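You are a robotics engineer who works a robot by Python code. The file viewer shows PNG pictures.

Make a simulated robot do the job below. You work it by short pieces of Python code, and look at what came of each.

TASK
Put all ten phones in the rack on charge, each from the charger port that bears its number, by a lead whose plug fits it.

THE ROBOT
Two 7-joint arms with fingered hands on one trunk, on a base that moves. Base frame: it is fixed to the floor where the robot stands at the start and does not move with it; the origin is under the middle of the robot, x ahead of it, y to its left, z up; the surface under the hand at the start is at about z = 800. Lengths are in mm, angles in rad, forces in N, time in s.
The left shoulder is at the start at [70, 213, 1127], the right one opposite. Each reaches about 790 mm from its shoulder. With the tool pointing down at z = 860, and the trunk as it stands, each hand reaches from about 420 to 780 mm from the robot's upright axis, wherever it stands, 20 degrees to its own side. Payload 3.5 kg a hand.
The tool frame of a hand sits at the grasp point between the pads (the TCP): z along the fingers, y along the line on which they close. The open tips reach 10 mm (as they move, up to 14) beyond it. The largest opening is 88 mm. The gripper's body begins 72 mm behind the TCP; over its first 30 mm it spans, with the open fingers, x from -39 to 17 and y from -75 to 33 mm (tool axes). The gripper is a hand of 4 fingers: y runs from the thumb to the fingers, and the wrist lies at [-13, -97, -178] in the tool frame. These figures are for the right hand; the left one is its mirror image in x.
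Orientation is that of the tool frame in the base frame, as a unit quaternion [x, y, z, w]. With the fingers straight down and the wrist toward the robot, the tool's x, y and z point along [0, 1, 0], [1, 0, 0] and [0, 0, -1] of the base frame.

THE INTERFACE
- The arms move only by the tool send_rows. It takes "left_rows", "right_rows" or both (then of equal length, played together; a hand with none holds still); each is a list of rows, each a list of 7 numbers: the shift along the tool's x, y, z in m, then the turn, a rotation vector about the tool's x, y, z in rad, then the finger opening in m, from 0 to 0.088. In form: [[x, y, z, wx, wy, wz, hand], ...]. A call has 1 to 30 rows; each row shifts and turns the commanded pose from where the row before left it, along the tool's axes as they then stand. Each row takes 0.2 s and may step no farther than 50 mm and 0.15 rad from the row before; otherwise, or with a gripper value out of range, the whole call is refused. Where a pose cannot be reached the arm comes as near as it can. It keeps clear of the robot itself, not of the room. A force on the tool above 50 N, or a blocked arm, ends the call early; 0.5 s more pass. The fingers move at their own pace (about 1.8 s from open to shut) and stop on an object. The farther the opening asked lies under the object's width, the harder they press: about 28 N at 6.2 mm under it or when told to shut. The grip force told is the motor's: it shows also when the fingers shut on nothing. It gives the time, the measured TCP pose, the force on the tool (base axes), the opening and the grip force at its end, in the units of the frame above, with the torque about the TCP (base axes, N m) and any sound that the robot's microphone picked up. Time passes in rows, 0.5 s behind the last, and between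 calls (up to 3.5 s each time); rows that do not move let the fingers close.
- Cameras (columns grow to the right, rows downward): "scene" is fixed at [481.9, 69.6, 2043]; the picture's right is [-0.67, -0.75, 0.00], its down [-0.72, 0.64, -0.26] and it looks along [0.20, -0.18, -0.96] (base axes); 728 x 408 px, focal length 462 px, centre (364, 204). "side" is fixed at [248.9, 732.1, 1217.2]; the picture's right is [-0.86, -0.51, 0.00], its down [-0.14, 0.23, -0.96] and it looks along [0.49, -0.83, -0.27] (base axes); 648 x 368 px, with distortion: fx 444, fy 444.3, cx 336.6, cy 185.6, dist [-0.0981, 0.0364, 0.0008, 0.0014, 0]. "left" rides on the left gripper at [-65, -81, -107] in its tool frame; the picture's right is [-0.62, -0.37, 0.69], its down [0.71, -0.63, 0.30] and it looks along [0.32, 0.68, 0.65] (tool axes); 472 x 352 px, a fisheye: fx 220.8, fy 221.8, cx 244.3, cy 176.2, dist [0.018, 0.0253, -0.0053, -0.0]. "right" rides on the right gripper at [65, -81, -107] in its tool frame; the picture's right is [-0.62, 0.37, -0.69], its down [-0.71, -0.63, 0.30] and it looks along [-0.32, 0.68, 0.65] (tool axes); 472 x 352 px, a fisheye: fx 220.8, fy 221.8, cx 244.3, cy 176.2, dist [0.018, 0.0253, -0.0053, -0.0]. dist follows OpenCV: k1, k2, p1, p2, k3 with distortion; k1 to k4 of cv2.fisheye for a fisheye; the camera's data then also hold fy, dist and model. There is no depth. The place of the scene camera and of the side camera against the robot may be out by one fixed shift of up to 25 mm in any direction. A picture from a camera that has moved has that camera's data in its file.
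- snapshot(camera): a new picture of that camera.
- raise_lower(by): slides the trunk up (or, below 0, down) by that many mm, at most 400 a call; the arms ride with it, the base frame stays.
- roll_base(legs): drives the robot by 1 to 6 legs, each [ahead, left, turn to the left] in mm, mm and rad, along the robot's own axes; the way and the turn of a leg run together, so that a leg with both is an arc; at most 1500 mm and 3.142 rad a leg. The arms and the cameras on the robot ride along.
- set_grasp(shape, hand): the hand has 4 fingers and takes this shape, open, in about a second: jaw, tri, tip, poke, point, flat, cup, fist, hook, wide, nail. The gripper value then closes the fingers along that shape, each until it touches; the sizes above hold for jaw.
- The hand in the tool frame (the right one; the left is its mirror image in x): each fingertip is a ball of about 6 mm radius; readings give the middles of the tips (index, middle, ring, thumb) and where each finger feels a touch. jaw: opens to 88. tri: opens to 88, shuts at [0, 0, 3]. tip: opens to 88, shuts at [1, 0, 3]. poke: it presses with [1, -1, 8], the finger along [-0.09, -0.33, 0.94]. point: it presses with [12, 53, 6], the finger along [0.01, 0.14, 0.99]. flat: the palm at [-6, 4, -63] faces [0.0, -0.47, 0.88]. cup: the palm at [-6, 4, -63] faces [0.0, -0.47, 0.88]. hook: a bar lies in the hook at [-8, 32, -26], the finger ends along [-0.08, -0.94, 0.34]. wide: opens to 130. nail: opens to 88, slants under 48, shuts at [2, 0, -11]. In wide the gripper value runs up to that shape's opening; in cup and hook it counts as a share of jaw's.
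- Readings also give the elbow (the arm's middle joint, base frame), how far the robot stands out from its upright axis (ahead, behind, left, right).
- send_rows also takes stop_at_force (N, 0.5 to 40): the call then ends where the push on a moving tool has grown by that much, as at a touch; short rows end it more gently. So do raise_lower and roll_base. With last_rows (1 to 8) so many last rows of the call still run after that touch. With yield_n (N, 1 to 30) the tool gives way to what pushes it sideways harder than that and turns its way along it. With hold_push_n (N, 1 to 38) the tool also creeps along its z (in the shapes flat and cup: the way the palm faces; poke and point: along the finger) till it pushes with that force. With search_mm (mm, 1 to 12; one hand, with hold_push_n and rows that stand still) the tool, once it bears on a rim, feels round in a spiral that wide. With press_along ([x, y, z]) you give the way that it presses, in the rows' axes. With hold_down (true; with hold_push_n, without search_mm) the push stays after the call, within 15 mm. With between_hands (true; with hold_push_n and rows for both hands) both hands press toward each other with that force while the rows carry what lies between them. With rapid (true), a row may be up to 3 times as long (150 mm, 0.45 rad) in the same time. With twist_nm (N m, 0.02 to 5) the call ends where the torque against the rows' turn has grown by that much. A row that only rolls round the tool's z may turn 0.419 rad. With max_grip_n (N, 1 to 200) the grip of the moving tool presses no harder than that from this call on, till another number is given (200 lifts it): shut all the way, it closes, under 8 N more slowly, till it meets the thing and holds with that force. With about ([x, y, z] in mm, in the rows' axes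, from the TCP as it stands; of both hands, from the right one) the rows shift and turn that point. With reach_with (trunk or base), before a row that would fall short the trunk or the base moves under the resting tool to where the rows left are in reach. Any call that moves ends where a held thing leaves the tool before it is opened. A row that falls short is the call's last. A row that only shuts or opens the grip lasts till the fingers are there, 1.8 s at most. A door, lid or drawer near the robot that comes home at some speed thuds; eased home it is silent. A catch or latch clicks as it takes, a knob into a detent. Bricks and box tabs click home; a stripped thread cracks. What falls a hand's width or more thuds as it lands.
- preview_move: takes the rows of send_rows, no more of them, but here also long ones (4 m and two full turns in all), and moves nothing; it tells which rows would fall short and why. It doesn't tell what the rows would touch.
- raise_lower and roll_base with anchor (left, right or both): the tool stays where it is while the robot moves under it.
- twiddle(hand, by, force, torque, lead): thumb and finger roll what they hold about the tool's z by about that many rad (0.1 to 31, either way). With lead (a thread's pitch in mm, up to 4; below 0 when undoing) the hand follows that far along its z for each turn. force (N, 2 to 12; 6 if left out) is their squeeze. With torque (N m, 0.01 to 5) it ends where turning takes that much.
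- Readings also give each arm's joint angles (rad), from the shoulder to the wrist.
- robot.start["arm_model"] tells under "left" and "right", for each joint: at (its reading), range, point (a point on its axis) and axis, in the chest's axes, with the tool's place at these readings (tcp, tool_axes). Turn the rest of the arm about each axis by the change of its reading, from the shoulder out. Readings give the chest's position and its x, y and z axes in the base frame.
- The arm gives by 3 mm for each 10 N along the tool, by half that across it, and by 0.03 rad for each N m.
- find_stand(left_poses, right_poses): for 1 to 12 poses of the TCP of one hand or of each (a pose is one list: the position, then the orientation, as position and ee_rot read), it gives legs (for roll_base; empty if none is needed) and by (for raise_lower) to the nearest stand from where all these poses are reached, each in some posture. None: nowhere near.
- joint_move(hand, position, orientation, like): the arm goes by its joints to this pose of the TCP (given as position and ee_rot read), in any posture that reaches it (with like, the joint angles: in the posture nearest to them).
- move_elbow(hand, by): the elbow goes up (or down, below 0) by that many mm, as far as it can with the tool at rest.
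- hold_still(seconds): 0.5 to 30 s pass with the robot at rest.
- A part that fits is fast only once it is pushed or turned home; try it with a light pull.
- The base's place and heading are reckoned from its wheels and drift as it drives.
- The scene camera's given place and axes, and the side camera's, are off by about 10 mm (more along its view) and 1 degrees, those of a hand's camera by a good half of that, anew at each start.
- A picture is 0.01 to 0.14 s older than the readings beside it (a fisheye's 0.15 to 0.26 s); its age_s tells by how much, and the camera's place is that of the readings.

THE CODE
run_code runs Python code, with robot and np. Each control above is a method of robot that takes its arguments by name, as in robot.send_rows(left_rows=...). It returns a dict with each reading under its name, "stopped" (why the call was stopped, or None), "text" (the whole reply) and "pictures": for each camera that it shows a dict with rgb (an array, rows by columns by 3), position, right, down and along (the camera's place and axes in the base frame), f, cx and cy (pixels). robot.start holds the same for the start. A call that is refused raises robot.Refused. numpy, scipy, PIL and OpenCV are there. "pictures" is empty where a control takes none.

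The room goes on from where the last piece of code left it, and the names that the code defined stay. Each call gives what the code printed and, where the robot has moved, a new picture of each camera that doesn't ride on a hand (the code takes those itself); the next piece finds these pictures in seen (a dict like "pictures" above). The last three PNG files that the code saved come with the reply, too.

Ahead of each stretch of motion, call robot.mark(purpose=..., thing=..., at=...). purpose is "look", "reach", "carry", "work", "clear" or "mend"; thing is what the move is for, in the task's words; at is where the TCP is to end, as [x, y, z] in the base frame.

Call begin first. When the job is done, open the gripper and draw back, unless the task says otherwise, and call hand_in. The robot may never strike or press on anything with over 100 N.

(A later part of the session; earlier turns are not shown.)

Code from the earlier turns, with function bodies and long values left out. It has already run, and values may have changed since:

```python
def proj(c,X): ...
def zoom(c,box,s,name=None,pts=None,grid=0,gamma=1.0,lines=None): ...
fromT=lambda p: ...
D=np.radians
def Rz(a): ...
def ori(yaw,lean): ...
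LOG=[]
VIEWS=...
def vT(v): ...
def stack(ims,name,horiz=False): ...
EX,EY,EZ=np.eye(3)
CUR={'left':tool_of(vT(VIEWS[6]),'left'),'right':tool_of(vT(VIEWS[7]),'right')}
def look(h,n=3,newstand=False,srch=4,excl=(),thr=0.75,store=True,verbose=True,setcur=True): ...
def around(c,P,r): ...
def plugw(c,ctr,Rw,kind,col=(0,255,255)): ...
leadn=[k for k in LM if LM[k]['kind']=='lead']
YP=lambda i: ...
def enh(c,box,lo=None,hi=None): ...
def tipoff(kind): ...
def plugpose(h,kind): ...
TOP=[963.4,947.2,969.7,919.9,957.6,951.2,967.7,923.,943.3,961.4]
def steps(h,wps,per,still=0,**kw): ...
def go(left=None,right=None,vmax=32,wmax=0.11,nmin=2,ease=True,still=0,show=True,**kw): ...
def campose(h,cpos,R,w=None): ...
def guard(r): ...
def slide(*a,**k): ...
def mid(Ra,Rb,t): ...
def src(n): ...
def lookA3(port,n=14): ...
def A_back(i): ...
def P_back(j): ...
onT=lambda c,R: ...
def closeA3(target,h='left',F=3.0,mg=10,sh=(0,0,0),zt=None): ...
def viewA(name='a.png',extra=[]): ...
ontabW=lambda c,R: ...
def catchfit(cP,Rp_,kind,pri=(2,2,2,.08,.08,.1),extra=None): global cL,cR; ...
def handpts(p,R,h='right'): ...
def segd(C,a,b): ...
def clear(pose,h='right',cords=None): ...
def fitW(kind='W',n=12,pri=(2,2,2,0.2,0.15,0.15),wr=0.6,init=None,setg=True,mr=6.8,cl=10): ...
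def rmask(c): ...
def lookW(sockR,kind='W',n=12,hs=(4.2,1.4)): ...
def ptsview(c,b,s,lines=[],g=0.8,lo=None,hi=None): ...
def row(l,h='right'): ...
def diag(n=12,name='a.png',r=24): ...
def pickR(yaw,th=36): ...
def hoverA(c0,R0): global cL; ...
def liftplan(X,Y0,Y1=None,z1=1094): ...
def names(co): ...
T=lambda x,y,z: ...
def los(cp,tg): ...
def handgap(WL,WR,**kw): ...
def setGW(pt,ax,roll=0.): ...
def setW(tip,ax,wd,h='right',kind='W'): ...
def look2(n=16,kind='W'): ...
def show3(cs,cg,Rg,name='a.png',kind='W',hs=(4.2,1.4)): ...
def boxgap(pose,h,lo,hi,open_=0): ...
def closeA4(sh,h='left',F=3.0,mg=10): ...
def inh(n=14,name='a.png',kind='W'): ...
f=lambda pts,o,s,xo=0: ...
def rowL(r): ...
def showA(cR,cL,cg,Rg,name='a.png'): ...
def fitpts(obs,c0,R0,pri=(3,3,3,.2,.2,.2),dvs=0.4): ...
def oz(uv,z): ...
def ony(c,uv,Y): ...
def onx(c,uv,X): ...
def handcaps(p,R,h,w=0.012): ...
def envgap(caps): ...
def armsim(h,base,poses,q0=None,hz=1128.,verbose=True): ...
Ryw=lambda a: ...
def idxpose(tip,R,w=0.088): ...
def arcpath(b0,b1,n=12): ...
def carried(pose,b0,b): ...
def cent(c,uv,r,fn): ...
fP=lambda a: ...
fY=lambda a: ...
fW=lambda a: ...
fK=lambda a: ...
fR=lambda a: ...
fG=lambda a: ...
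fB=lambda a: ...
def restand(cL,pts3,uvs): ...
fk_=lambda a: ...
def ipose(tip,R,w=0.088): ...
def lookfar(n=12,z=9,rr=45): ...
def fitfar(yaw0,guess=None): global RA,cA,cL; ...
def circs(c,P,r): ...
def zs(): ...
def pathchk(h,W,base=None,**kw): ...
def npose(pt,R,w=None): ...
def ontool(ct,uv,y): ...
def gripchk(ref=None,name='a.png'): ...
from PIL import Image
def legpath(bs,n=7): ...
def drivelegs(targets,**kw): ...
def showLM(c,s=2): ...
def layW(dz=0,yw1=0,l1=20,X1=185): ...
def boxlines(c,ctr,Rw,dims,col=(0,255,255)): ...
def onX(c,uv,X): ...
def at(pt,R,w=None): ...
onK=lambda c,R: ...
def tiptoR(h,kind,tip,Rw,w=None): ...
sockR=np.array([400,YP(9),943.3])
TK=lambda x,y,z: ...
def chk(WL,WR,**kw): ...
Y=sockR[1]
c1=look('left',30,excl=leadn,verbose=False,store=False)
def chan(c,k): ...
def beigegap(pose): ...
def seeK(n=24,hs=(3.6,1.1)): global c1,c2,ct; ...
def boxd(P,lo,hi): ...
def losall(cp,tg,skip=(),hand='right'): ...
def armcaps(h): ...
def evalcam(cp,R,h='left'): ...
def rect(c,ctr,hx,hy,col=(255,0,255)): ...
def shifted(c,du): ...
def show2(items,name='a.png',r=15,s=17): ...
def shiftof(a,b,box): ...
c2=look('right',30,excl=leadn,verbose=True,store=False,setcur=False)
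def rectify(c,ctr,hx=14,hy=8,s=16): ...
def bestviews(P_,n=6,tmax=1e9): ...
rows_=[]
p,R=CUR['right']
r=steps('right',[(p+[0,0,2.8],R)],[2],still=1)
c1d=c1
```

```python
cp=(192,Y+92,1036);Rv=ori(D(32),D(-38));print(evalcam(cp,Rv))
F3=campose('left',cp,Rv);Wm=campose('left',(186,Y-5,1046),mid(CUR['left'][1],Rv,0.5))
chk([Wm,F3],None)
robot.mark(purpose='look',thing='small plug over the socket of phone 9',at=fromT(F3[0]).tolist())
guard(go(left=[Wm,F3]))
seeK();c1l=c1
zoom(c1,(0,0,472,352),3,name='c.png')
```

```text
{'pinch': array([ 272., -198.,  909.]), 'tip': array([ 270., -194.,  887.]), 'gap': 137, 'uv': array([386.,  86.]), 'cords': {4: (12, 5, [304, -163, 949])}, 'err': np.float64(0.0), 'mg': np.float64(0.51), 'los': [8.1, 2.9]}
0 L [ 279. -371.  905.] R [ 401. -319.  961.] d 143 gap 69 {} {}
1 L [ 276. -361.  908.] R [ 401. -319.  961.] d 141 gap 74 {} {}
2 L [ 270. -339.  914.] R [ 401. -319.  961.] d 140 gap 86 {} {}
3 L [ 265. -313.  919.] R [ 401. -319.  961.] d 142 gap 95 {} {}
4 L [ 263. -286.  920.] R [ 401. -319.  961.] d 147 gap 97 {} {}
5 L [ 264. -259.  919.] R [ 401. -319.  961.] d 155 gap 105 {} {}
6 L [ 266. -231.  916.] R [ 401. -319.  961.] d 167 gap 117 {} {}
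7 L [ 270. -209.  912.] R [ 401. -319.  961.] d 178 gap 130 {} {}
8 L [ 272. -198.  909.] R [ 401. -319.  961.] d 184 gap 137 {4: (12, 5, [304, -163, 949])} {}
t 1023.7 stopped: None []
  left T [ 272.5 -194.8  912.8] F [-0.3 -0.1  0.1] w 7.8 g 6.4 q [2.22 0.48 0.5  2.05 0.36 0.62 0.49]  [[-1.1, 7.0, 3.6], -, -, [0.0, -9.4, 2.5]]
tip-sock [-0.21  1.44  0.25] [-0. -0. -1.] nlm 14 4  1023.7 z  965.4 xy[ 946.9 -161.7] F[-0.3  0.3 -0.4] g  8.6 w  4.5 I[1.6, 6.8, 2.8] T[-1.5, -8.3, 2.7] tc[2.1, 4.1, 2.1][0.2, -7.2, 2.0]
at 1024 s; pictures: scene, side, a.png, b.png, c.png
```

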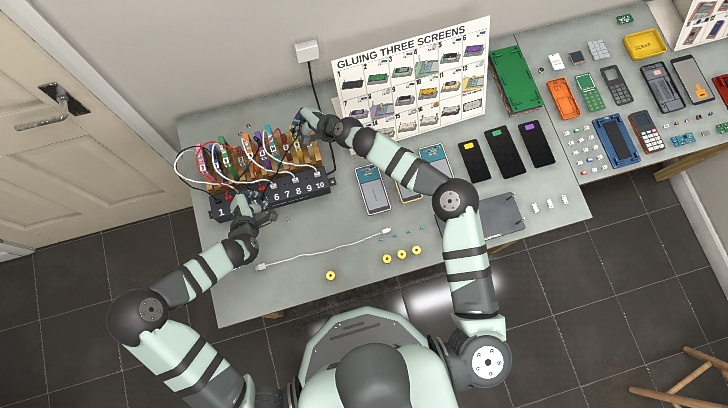

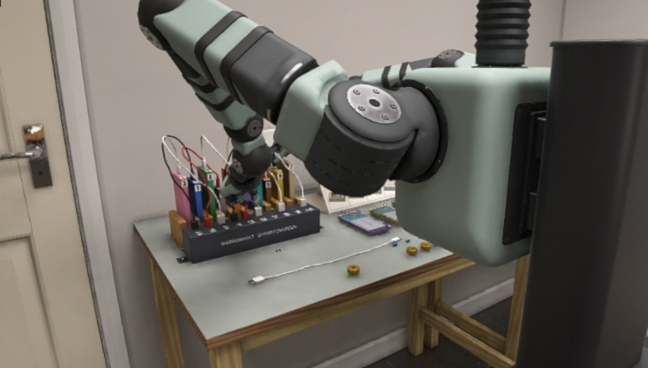

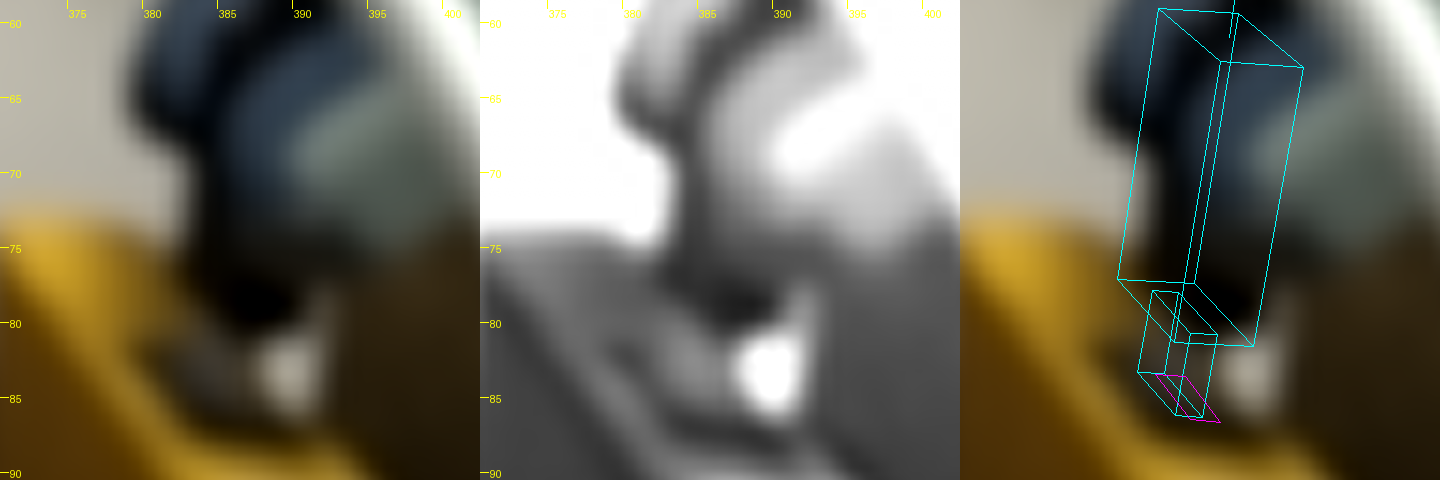

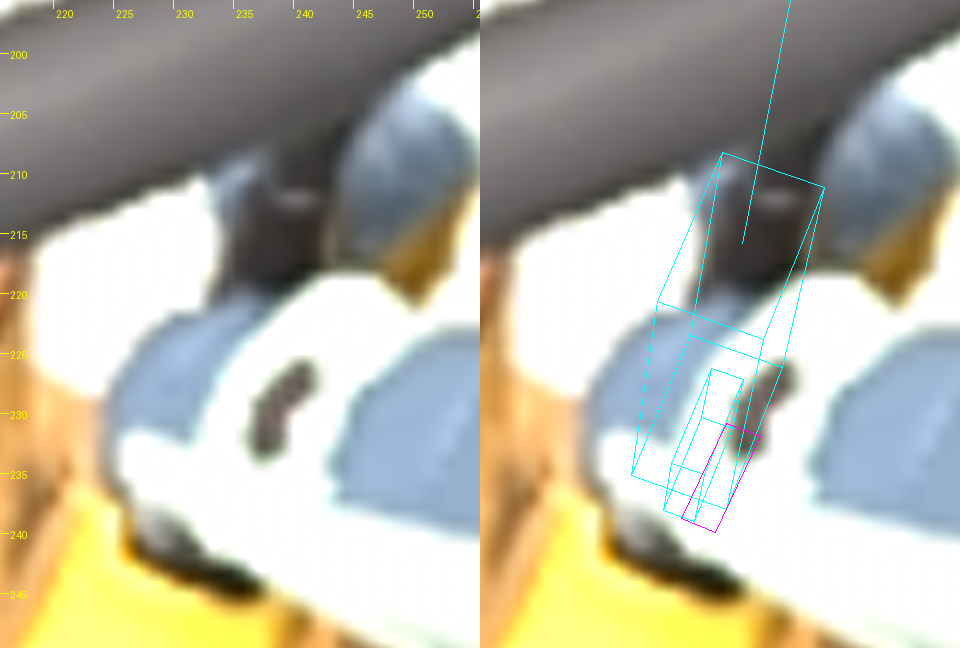

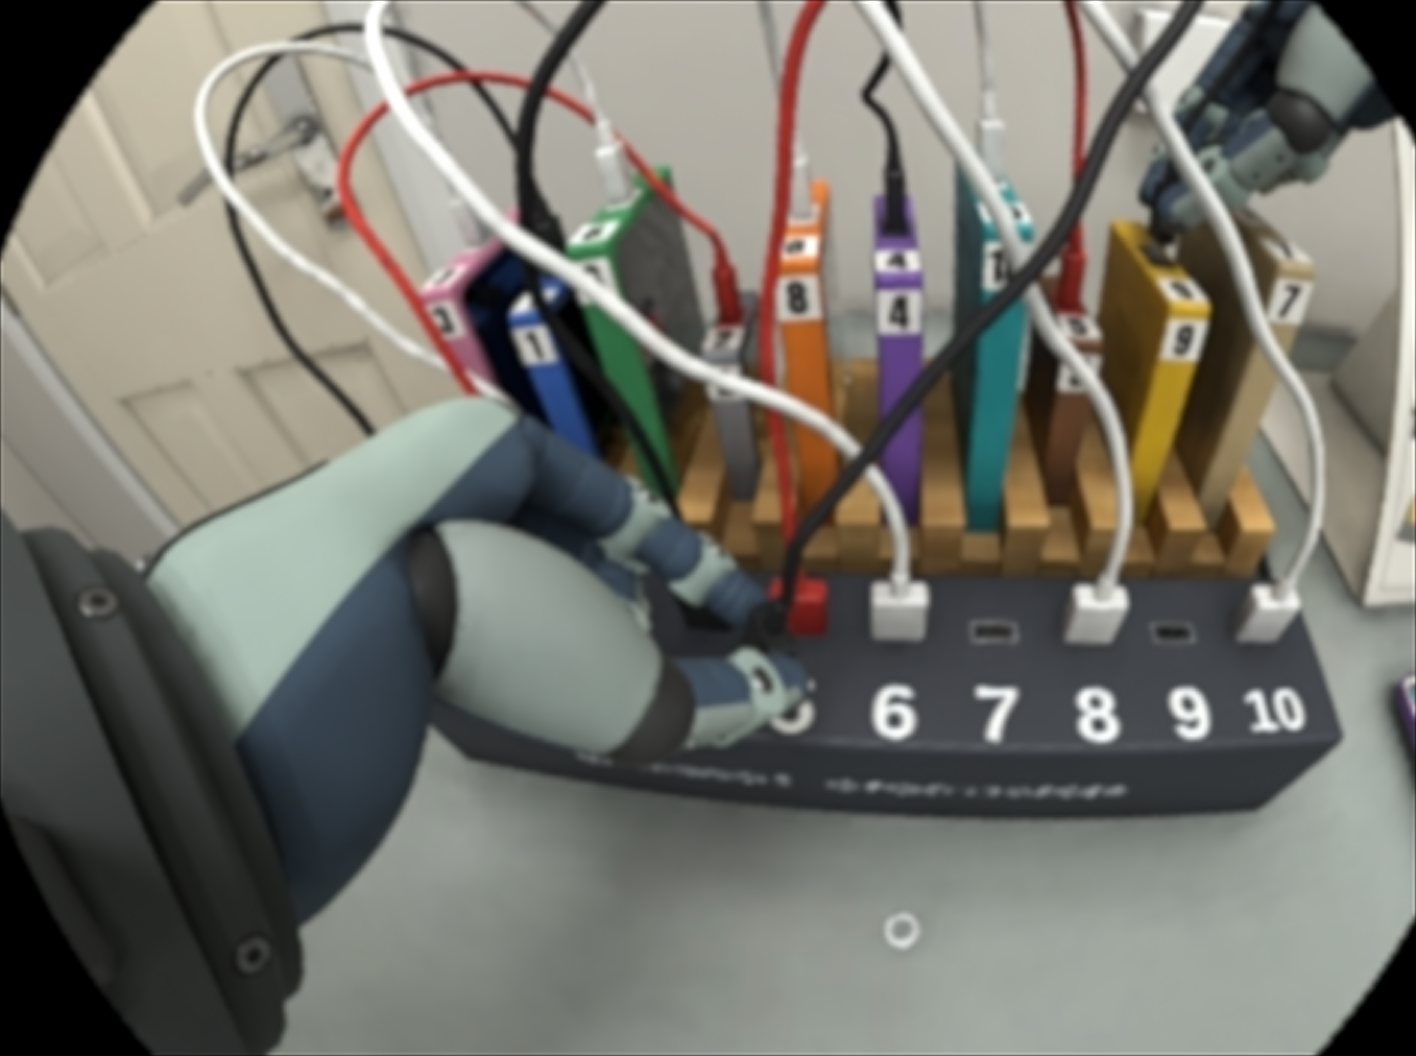

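```python
c1l=look('left',40,excl=leadn,verbose=True,store=False)
def show2(items,name='a.png',r=12,s=19,g=0.6,hi=None):
    ims=[]
    for c,du,tip,ax,ro in items:
        cs_=shifted(c,du);ax=np.array(ax,float);ax/=np.linalg.norm(ax);y=Rz(D(ro))@EX;y=y-ax*(ax@y);y/=np.linalg.norm(y);Rw=np.array([np.cross(y,ax),y,ax]).T;cg=sockR+tip-ax*tipoff('K')
        b=around(c,sockR+[0,0,4],r);e=enh(c,b,lo=0,hi=hi)
        L=plugw(cs_,cg,Rw,'K')+rect(cs_,sockR,8.2,4.15)+rect(cs_,sockR,3.6,1.1)+rect(cs_,sockR,31,6.4,(0,255,0))
        ims.append(stack([zoom(e,b,s,grid=5,gamma=g),zoom(e,b,s,gamma=g,lines=L)],None))
    stack(ims,name,True)
show2([(c1l,(0,0),(0,0,0.3),(0,0.04,-1),8),(c1l,(0,0),(1.5,0.7,0.3),(0.05,0.04,-1),8),(c1d,(0,0),(0,0,0.3),(0,0.06,-1),8),(c1d,(0,0),(1.5,0.7,0.3),(0.05,0.06,-1),8)],hi=130)
```

```text
left n 14 inl 9 med 0.36 dv [-1.21 -0.67 -0.16] [ 2.18 -0.19 -1.78] sd [0.32 0.32 0.31]
  pinch at [ 271.84 -198.26  908.22] was [ 271.87 -198.24  908.4 ] dR [-0.19 -1.99  0.06]
at 1024 s; pictures: a.png
```

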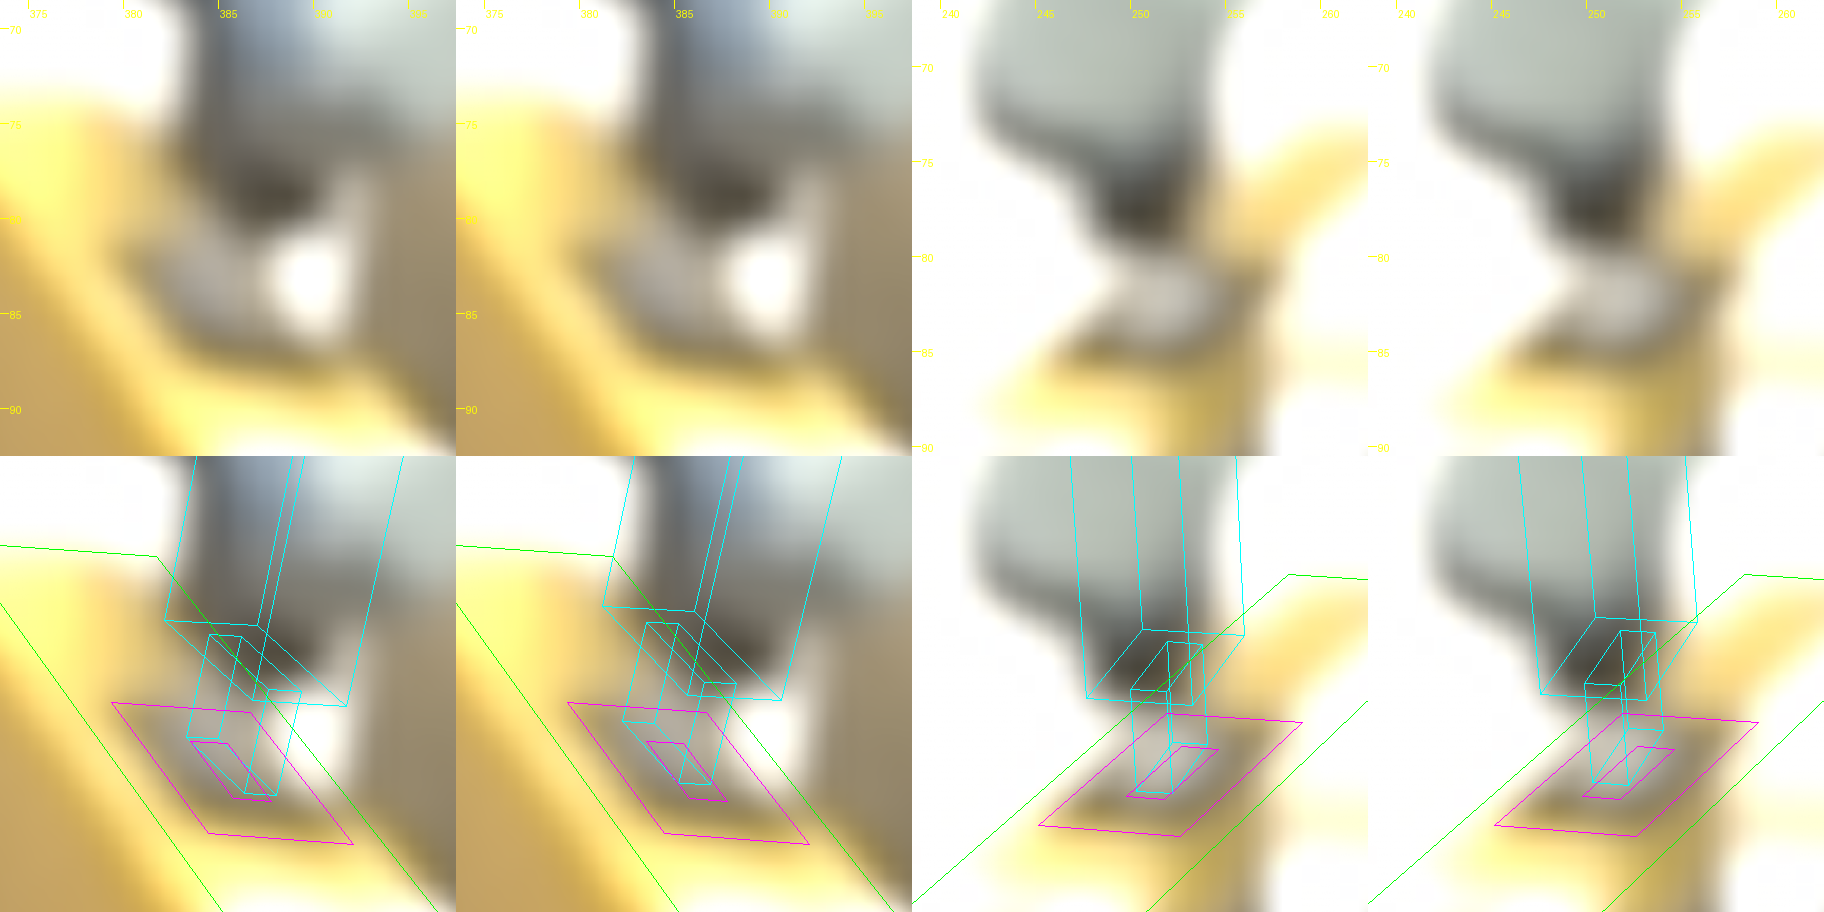

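```python
p,R=CUR['right']
r=steps('right',[(p+[-0.5,-0.4,1.2],R),(p+[-1.1,-0.9,1.2],R)],[1,1],still=2,max_grip_n=6)
guard(r)
def see2(items=None,hi=130,n=36):
    global c1,c2
    c1=look('left',n,excl=leadn,verbose=False,store=False);c2=look('right',14,excl=leadn,verbose=False,store=False)
    print('tip-sock',plugpose('right','K')[0]-sockR,row(LOG[-1],'right'))
    show2([(c1,(0,0),*it) for it in items],hi=hi)
    b2=(216,196,256,250);Rw=ori(0,0);cg=sockR-Rw[:,2]*tipoff('K')
    stack([zoom(enh(c2,b2,lo=0,hi=110),b2,12,grid=5),zoom(enh(c2,b2,lo=0,hi=110),b2,12,lines=plugw(c2,cg,Rw,'K')+rect(c2,sockR,8.2,4.15))],'b.png',True)
see2([((0,0,1.2),(0,0,-1),4),((1,0.5,1.2),(0,0,-1),4),((-1,-0.5,1.2),(0,0,-1),4)])
```

```text
t 1025.4 stopped None [] cmd [-1.1 -0.9  1.2] read [-1.84  0.05  0.6 ] F [ 0.11 -0.15 -0.26] g 5.7 right_touch: [[1.2, 3.8, 3.0], -, -, [0.9, -7.0, 1.8]]
tip-sock [-1.56  0.18  0.66]  1025.4 z  966.0 xy[ 945.3 -160.8] F[ 0.1 -0.1 -0.3] g  5.7 w  5.2 I[1.6, 6.8, 2.8] T[-0.4, -9.6, 2.9] tc[1.2, 3.8, 3.0][0.9, -7.0, 1.8]
at 1025 s; pictures: scene, side, a.png, b.png
```

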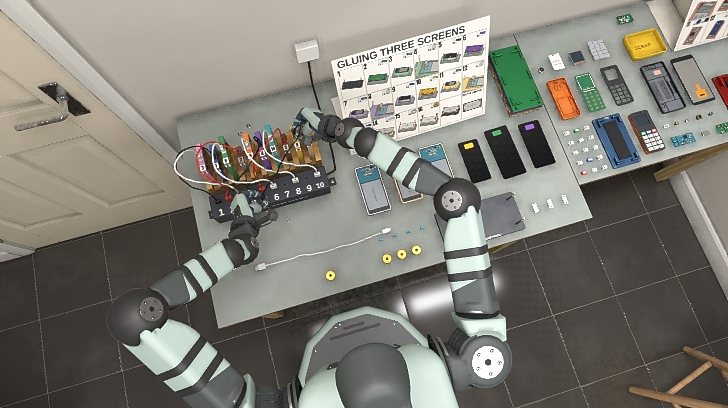

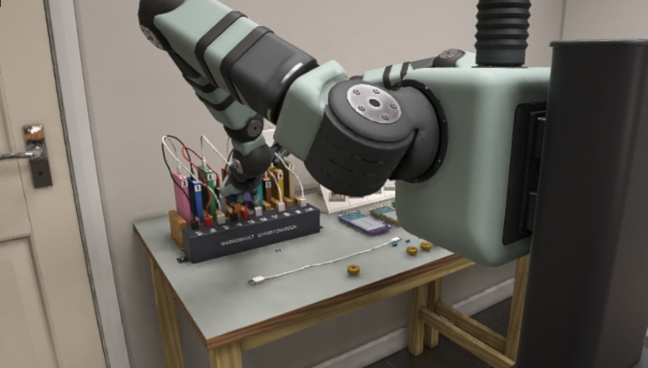

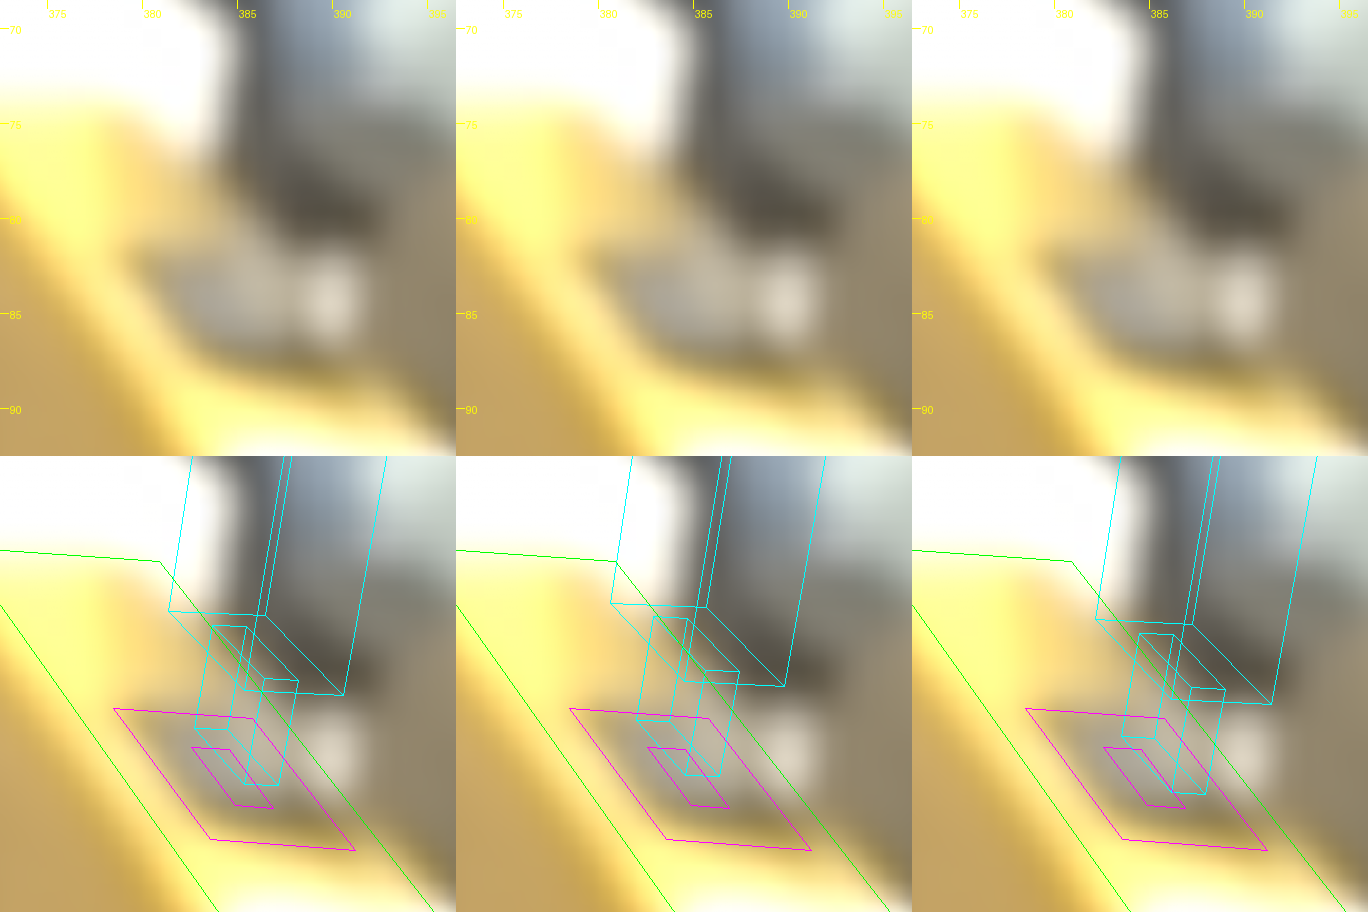

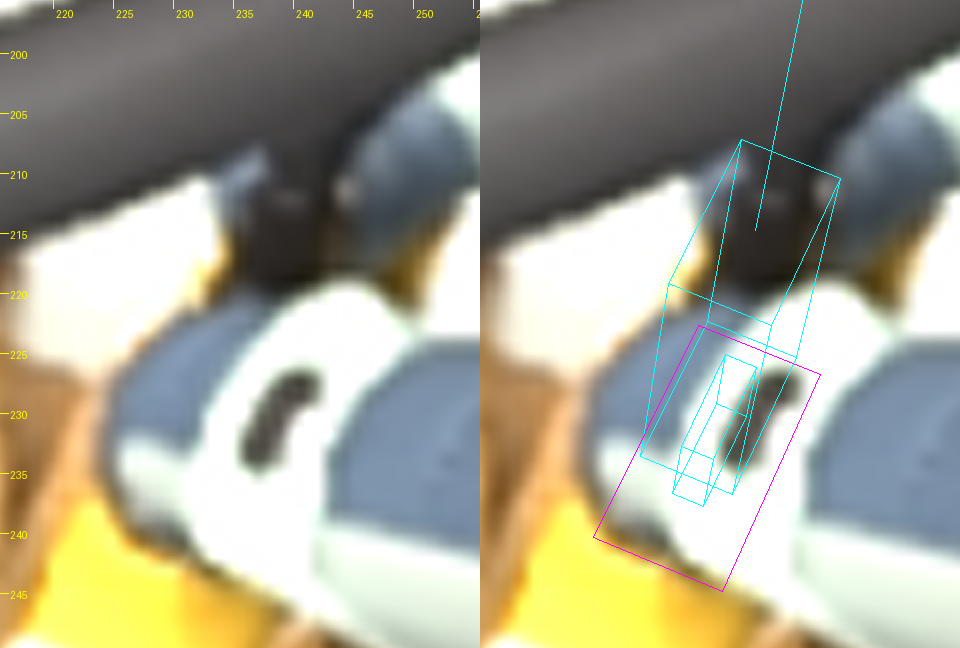

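```python
p,R=CUR['right']
r=steps('right',[(p+[1.0,1.0,0.3],R),(p+[1.0,1.0,-2.0],R)],[2,3],still=1)
guard(r)
see2([((0,0,0),(0,0,-1),4),((1,0.5,0),(0,0,-1),4),((-1,-0.5,0),(0,0,-1),4)])
```

```text
t 1027.0 stopped None [] cmd [ 1.  1. -2.] read [ 0.34  0.63 -1.1 ] F [ 0.14 -0.49  1.5 ] g 5.9 right_touch: [[1.1, 3.9, 2.6], -, -, [-0.2, -6.6, 2.4]]
tip-sock [-0.7   1.19 -1.42]  1027.0 z  964.9 xy[ 945.9 -160.4] F[ 0.1 -0.5  1.5] g  5.9 w  5.2 I[1.6, 6.8, 2.8] T[0.3, -8.3, 2.1] tc[1.1, 3.9, 2.6][-0.2, -6.6, 2.4]
at 1027 s; pictures: scene, side, a.png, b.png
```

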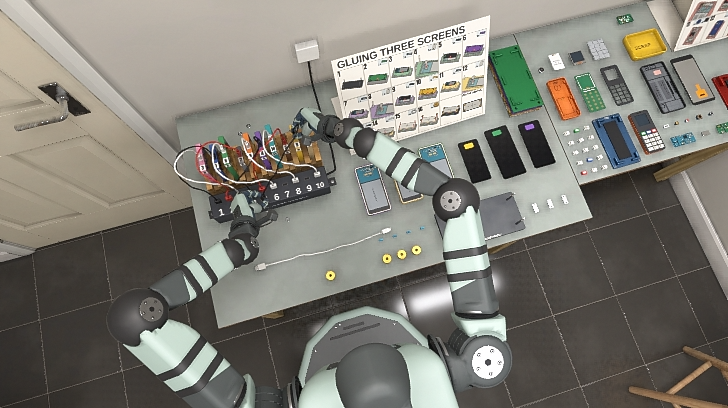

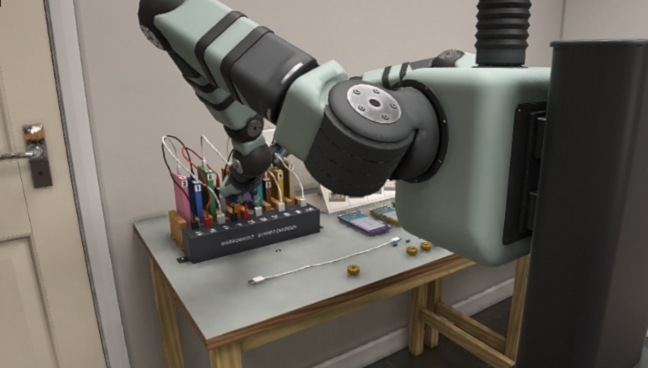

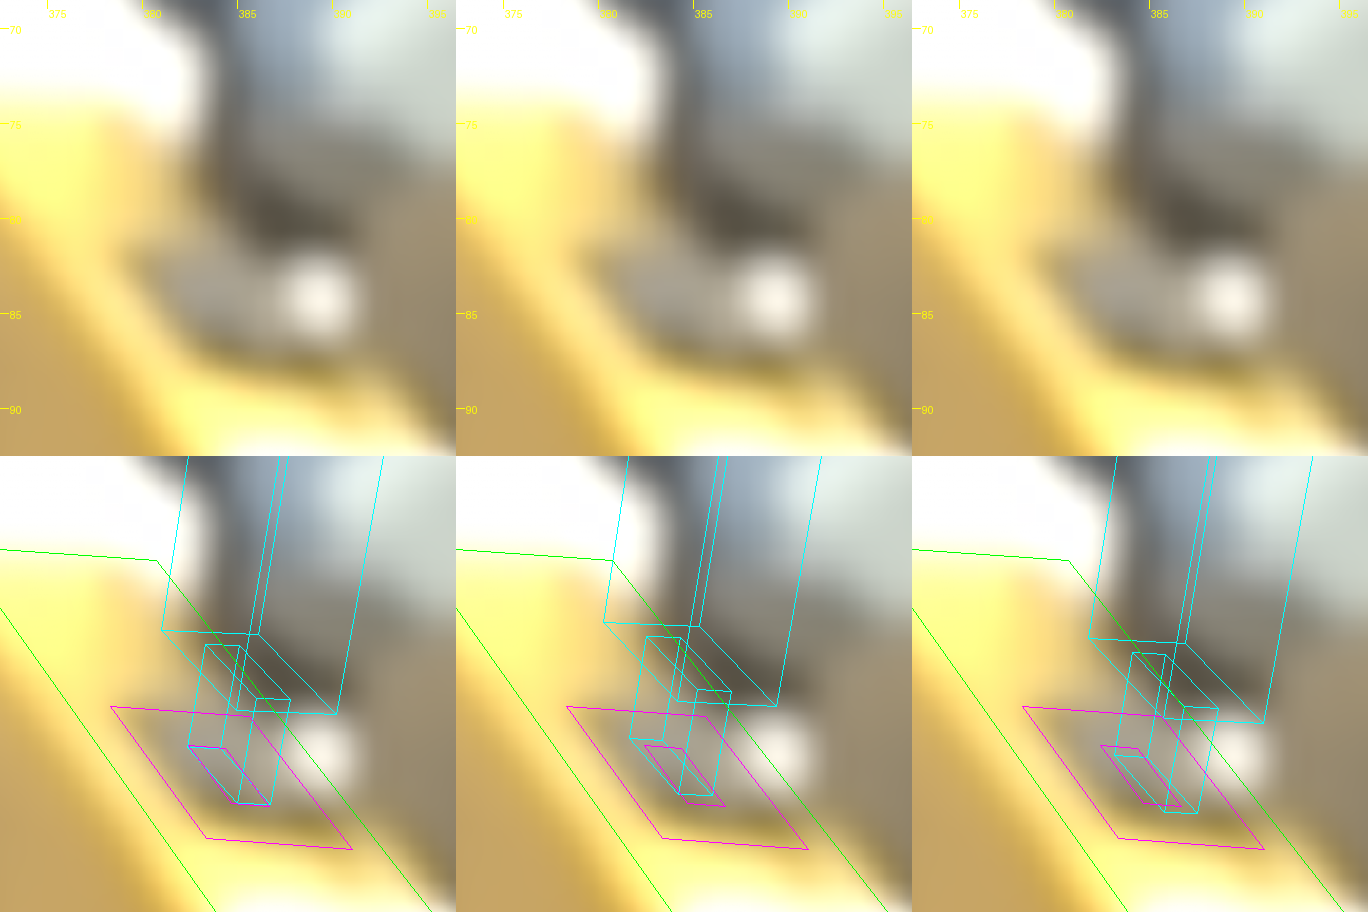

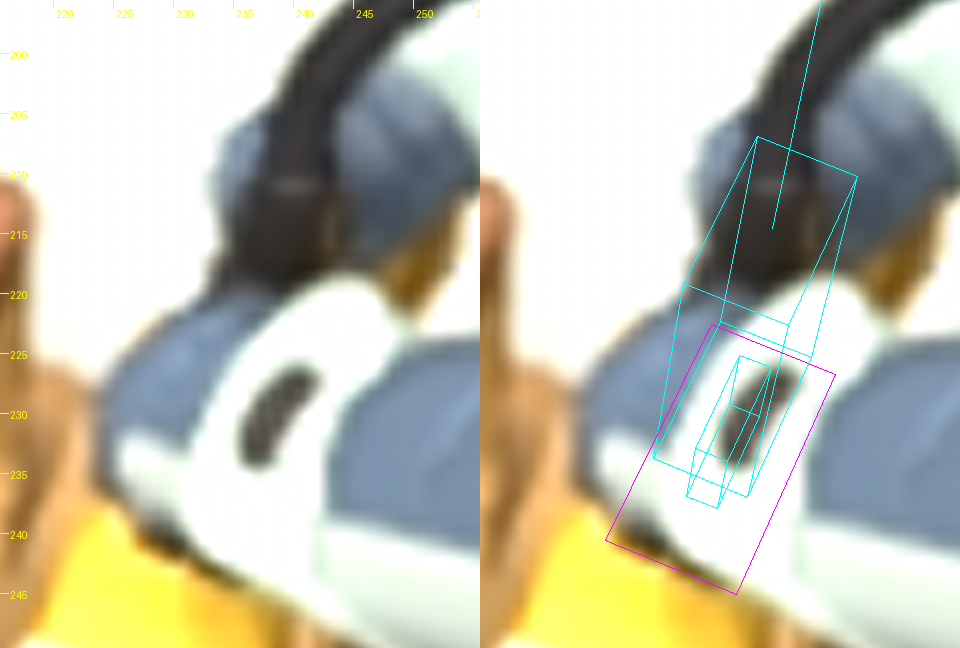

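```python
r=slide('right',8,[0.4,-0.3,0],n=3,still=5,max_grip_n=9)
see2([((0,0,0),(0,0,-1),0),((0,0,-2),(0,0,-1),0)]);print(beigegap(CUR['right']))
```

```text
t 1028.9 stopped: None []
  right T [ 401.4 -318.7  962.7] F [0.4 0.2 7. ] w 5.8 g 9.4 q [ 1.82  0.23  1.04  1.06  0.38 -0.15 -0.19]  [[0.8, 4.1, 2.5], -, -, [0.5, -7.1, 1.5]]
moved [ 0.33  1.08 -2.2 ] meanF [0.4  0.21 6.95]
tip-sock [ 0.07  1.67 -3.24]  1028.9 z  962.7 xy[ 946.7 -159.6] F[0.4 0.2 7. ] g  9.4 w  5.8 I[1.6, 6.8, 2.8] T[0.3, -8.3, 2.1] tc[0.8, 4.1, 2.5][0.5, -7.1, 1.5]
(np.float64(0.4), 10)
at 1029 s; pictures: scene, side, a.png, b.png
```

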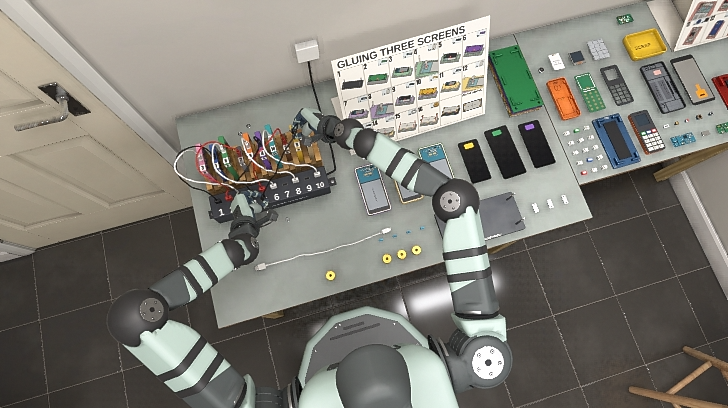

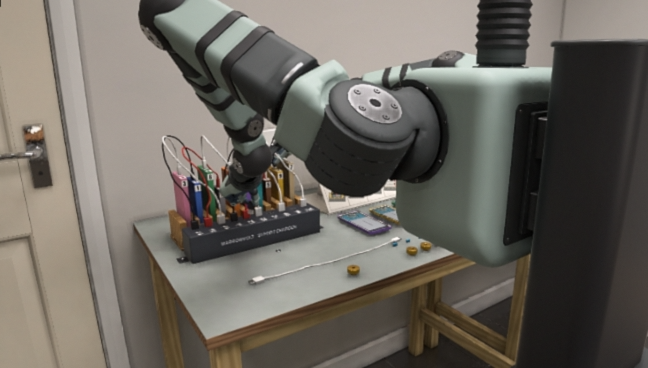

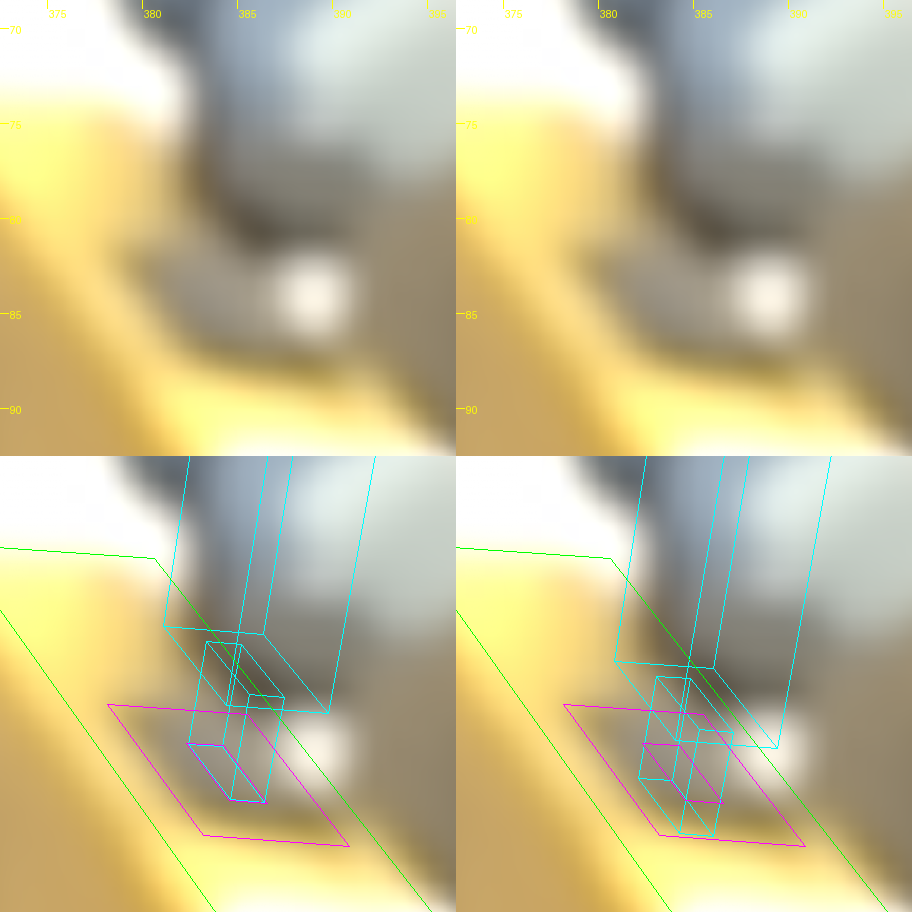

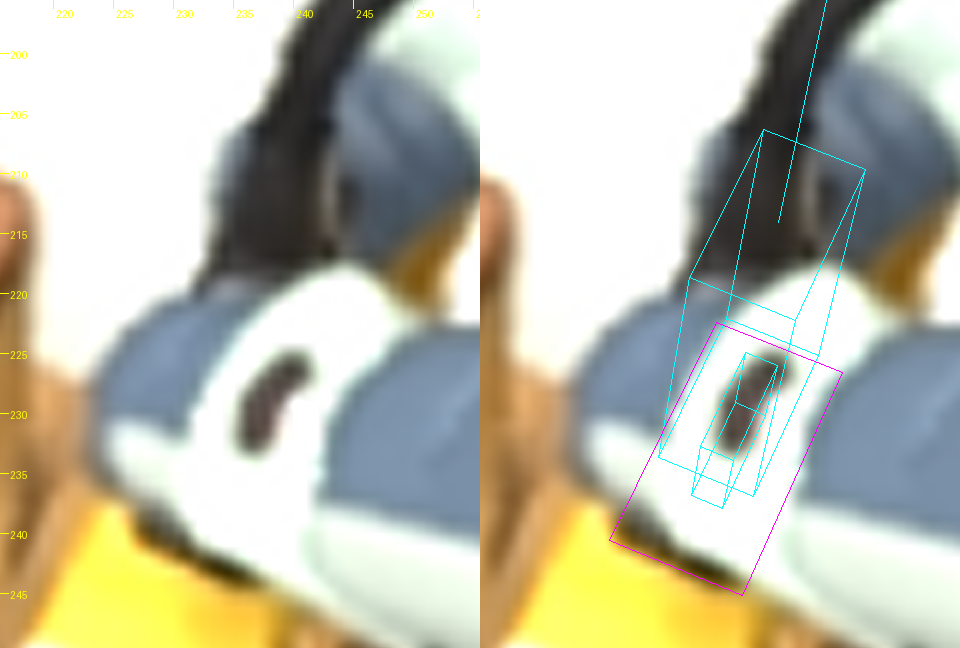

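```python
r=slide('right',1.8,[0,-0.3,0.8],n=2,still=2,max_grip_n=6.5)
r=slide('right',2.0,[2.3,-1.0,0],n=9,still=1,Rn=Rz(D(-2))@CUR['right'][1])
see2([((0,0,0),(0,0,-1),0),((0,0,-2),(0,0,-1),0)]);print(beigegap(CUR['right']))
```

```text
t 1030.0 stopped: None []
  right T [ 400.7 -319.8  963.6] F [-0.2 -0.5  3.4] w 3.7 g 6.0 q [ 1.82  0.23  1.04  1.07  0.38 -0.16 -0.18]  [[1.0, 4.0, 3.0], -, -, [-1.4, -7.3, 1.4]]
moved [-0.65 -1.13  0.9 ] meanF [-0.2  -0.51  3.37]
t 1032.1 stopped: None []
  right T [ 403.8 -321.7  965.3] F [-1.   0.8  1.8] w 3.6 g 6.8 q [ 1.83  0.22  1.04  1.07  0.4  -0.14 -0.17]  [[1.3, 3.4, 3.1], -, -, [-1.4, -7.1, 2.7]]
moved [ 3.04 -1.9   1.7 ] meanF [-1.    0.83  1.8 ]
tip-sock [ 0.53 -0.79 -1.05]  1032.1 z  965.3 xy[ 947.4 -163.4] F[-1.   0.8  1.8] g  6.8 w  3.6 I[1.6, 6.8, 2.8] T[-0.8, -7.5, 2.4] tc[1.3, 3.4, 3.1][-1.4, -7.1, 2.7]
(np.float64(3.2), 10)
at 1032 s; pictures: scene, side, a.png, b.png
```

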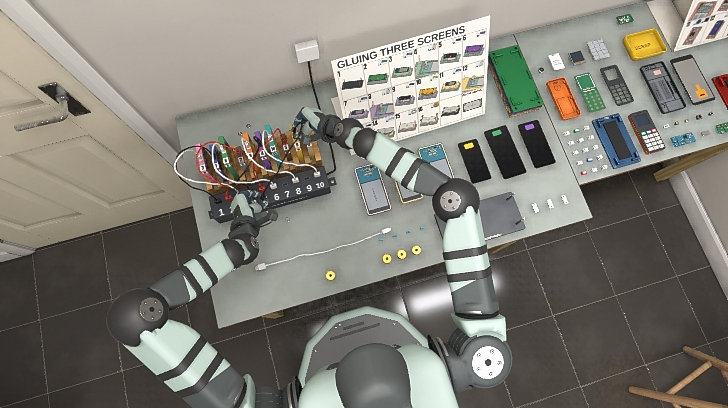

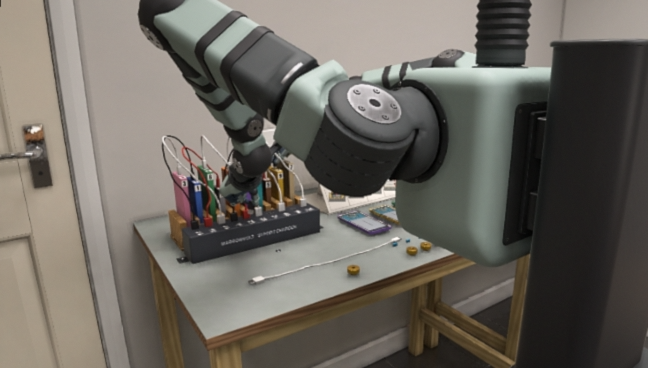

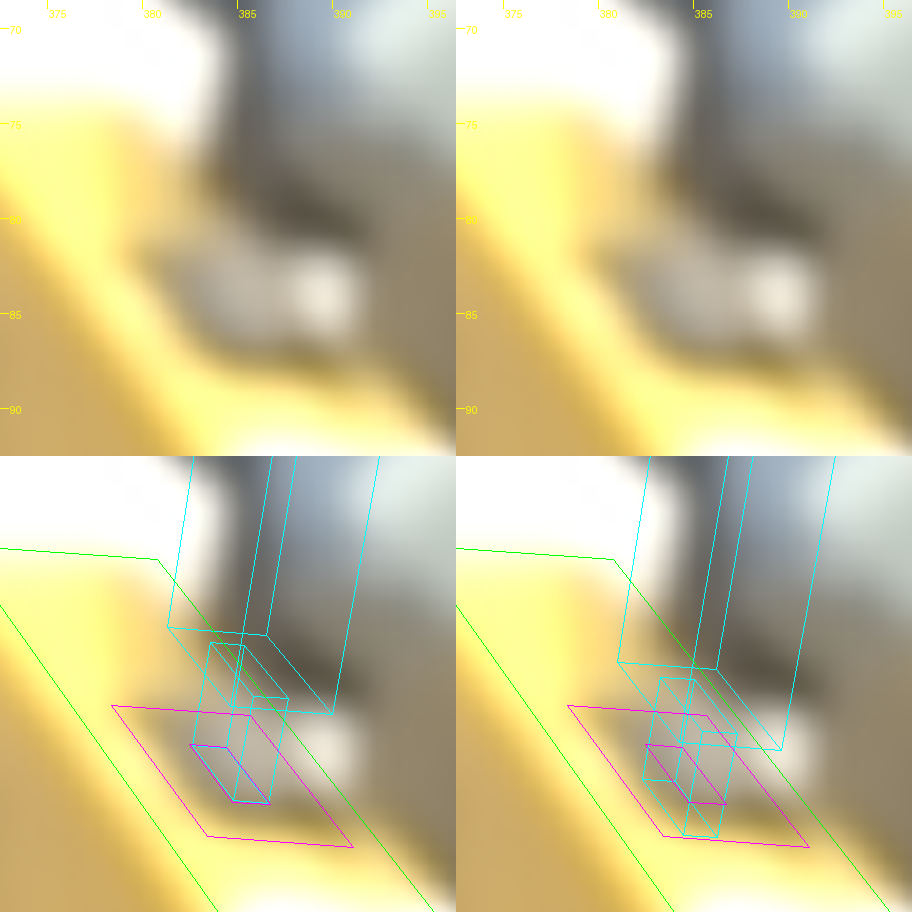

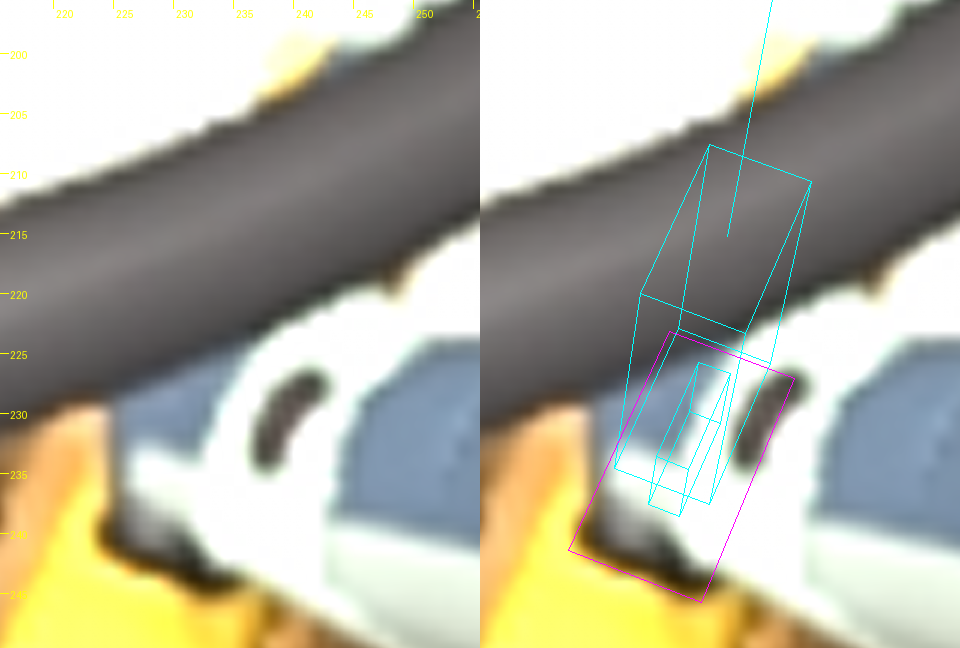

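```python
r=slide('right',5.0,[-0.8,1.6,0],n=9,still=2,Rn=Rz(D(-10))@CUR['right'][1],max_grip_n=8)
see2([((0,0,0),(0,0,-1),0),((0,0,-2),(0,0,-1),0)]);print(beigegap(CUR['right']))
```

```text
t 1034.6 stopped: None []
  right T [ 401.4 -319.6  963.3] F [ 0.2 -0.2  4.8] w 5.0 g 7.8 q [ 1.85  0.21  1.06  1.17  0.5   0.06 -0.01]  [[0.4, 4.7, 2.9], -, -, [-0.7, -7.0, 2.2]]
moved [-2.37  2.14 -2.  ] meanF [ 0.22 -0.2   4.84]
tip-sock [ 0.05  0.52 -2.38]  1034.6 z  963.3 xy[ 946.3 -160.4] F[ 0.2 -0.2  4.8] g  7.8 w  5.0 I[1.6, 6.8, 2.8] T[-0.8, -7.5, 2.4] tc[0.4, 4.7, 2.9][-0.7, -7.0, 2.2]
(np.float64(2.2), 10)
at 1035 s; pictures: scene, side, a.png, b.png
```

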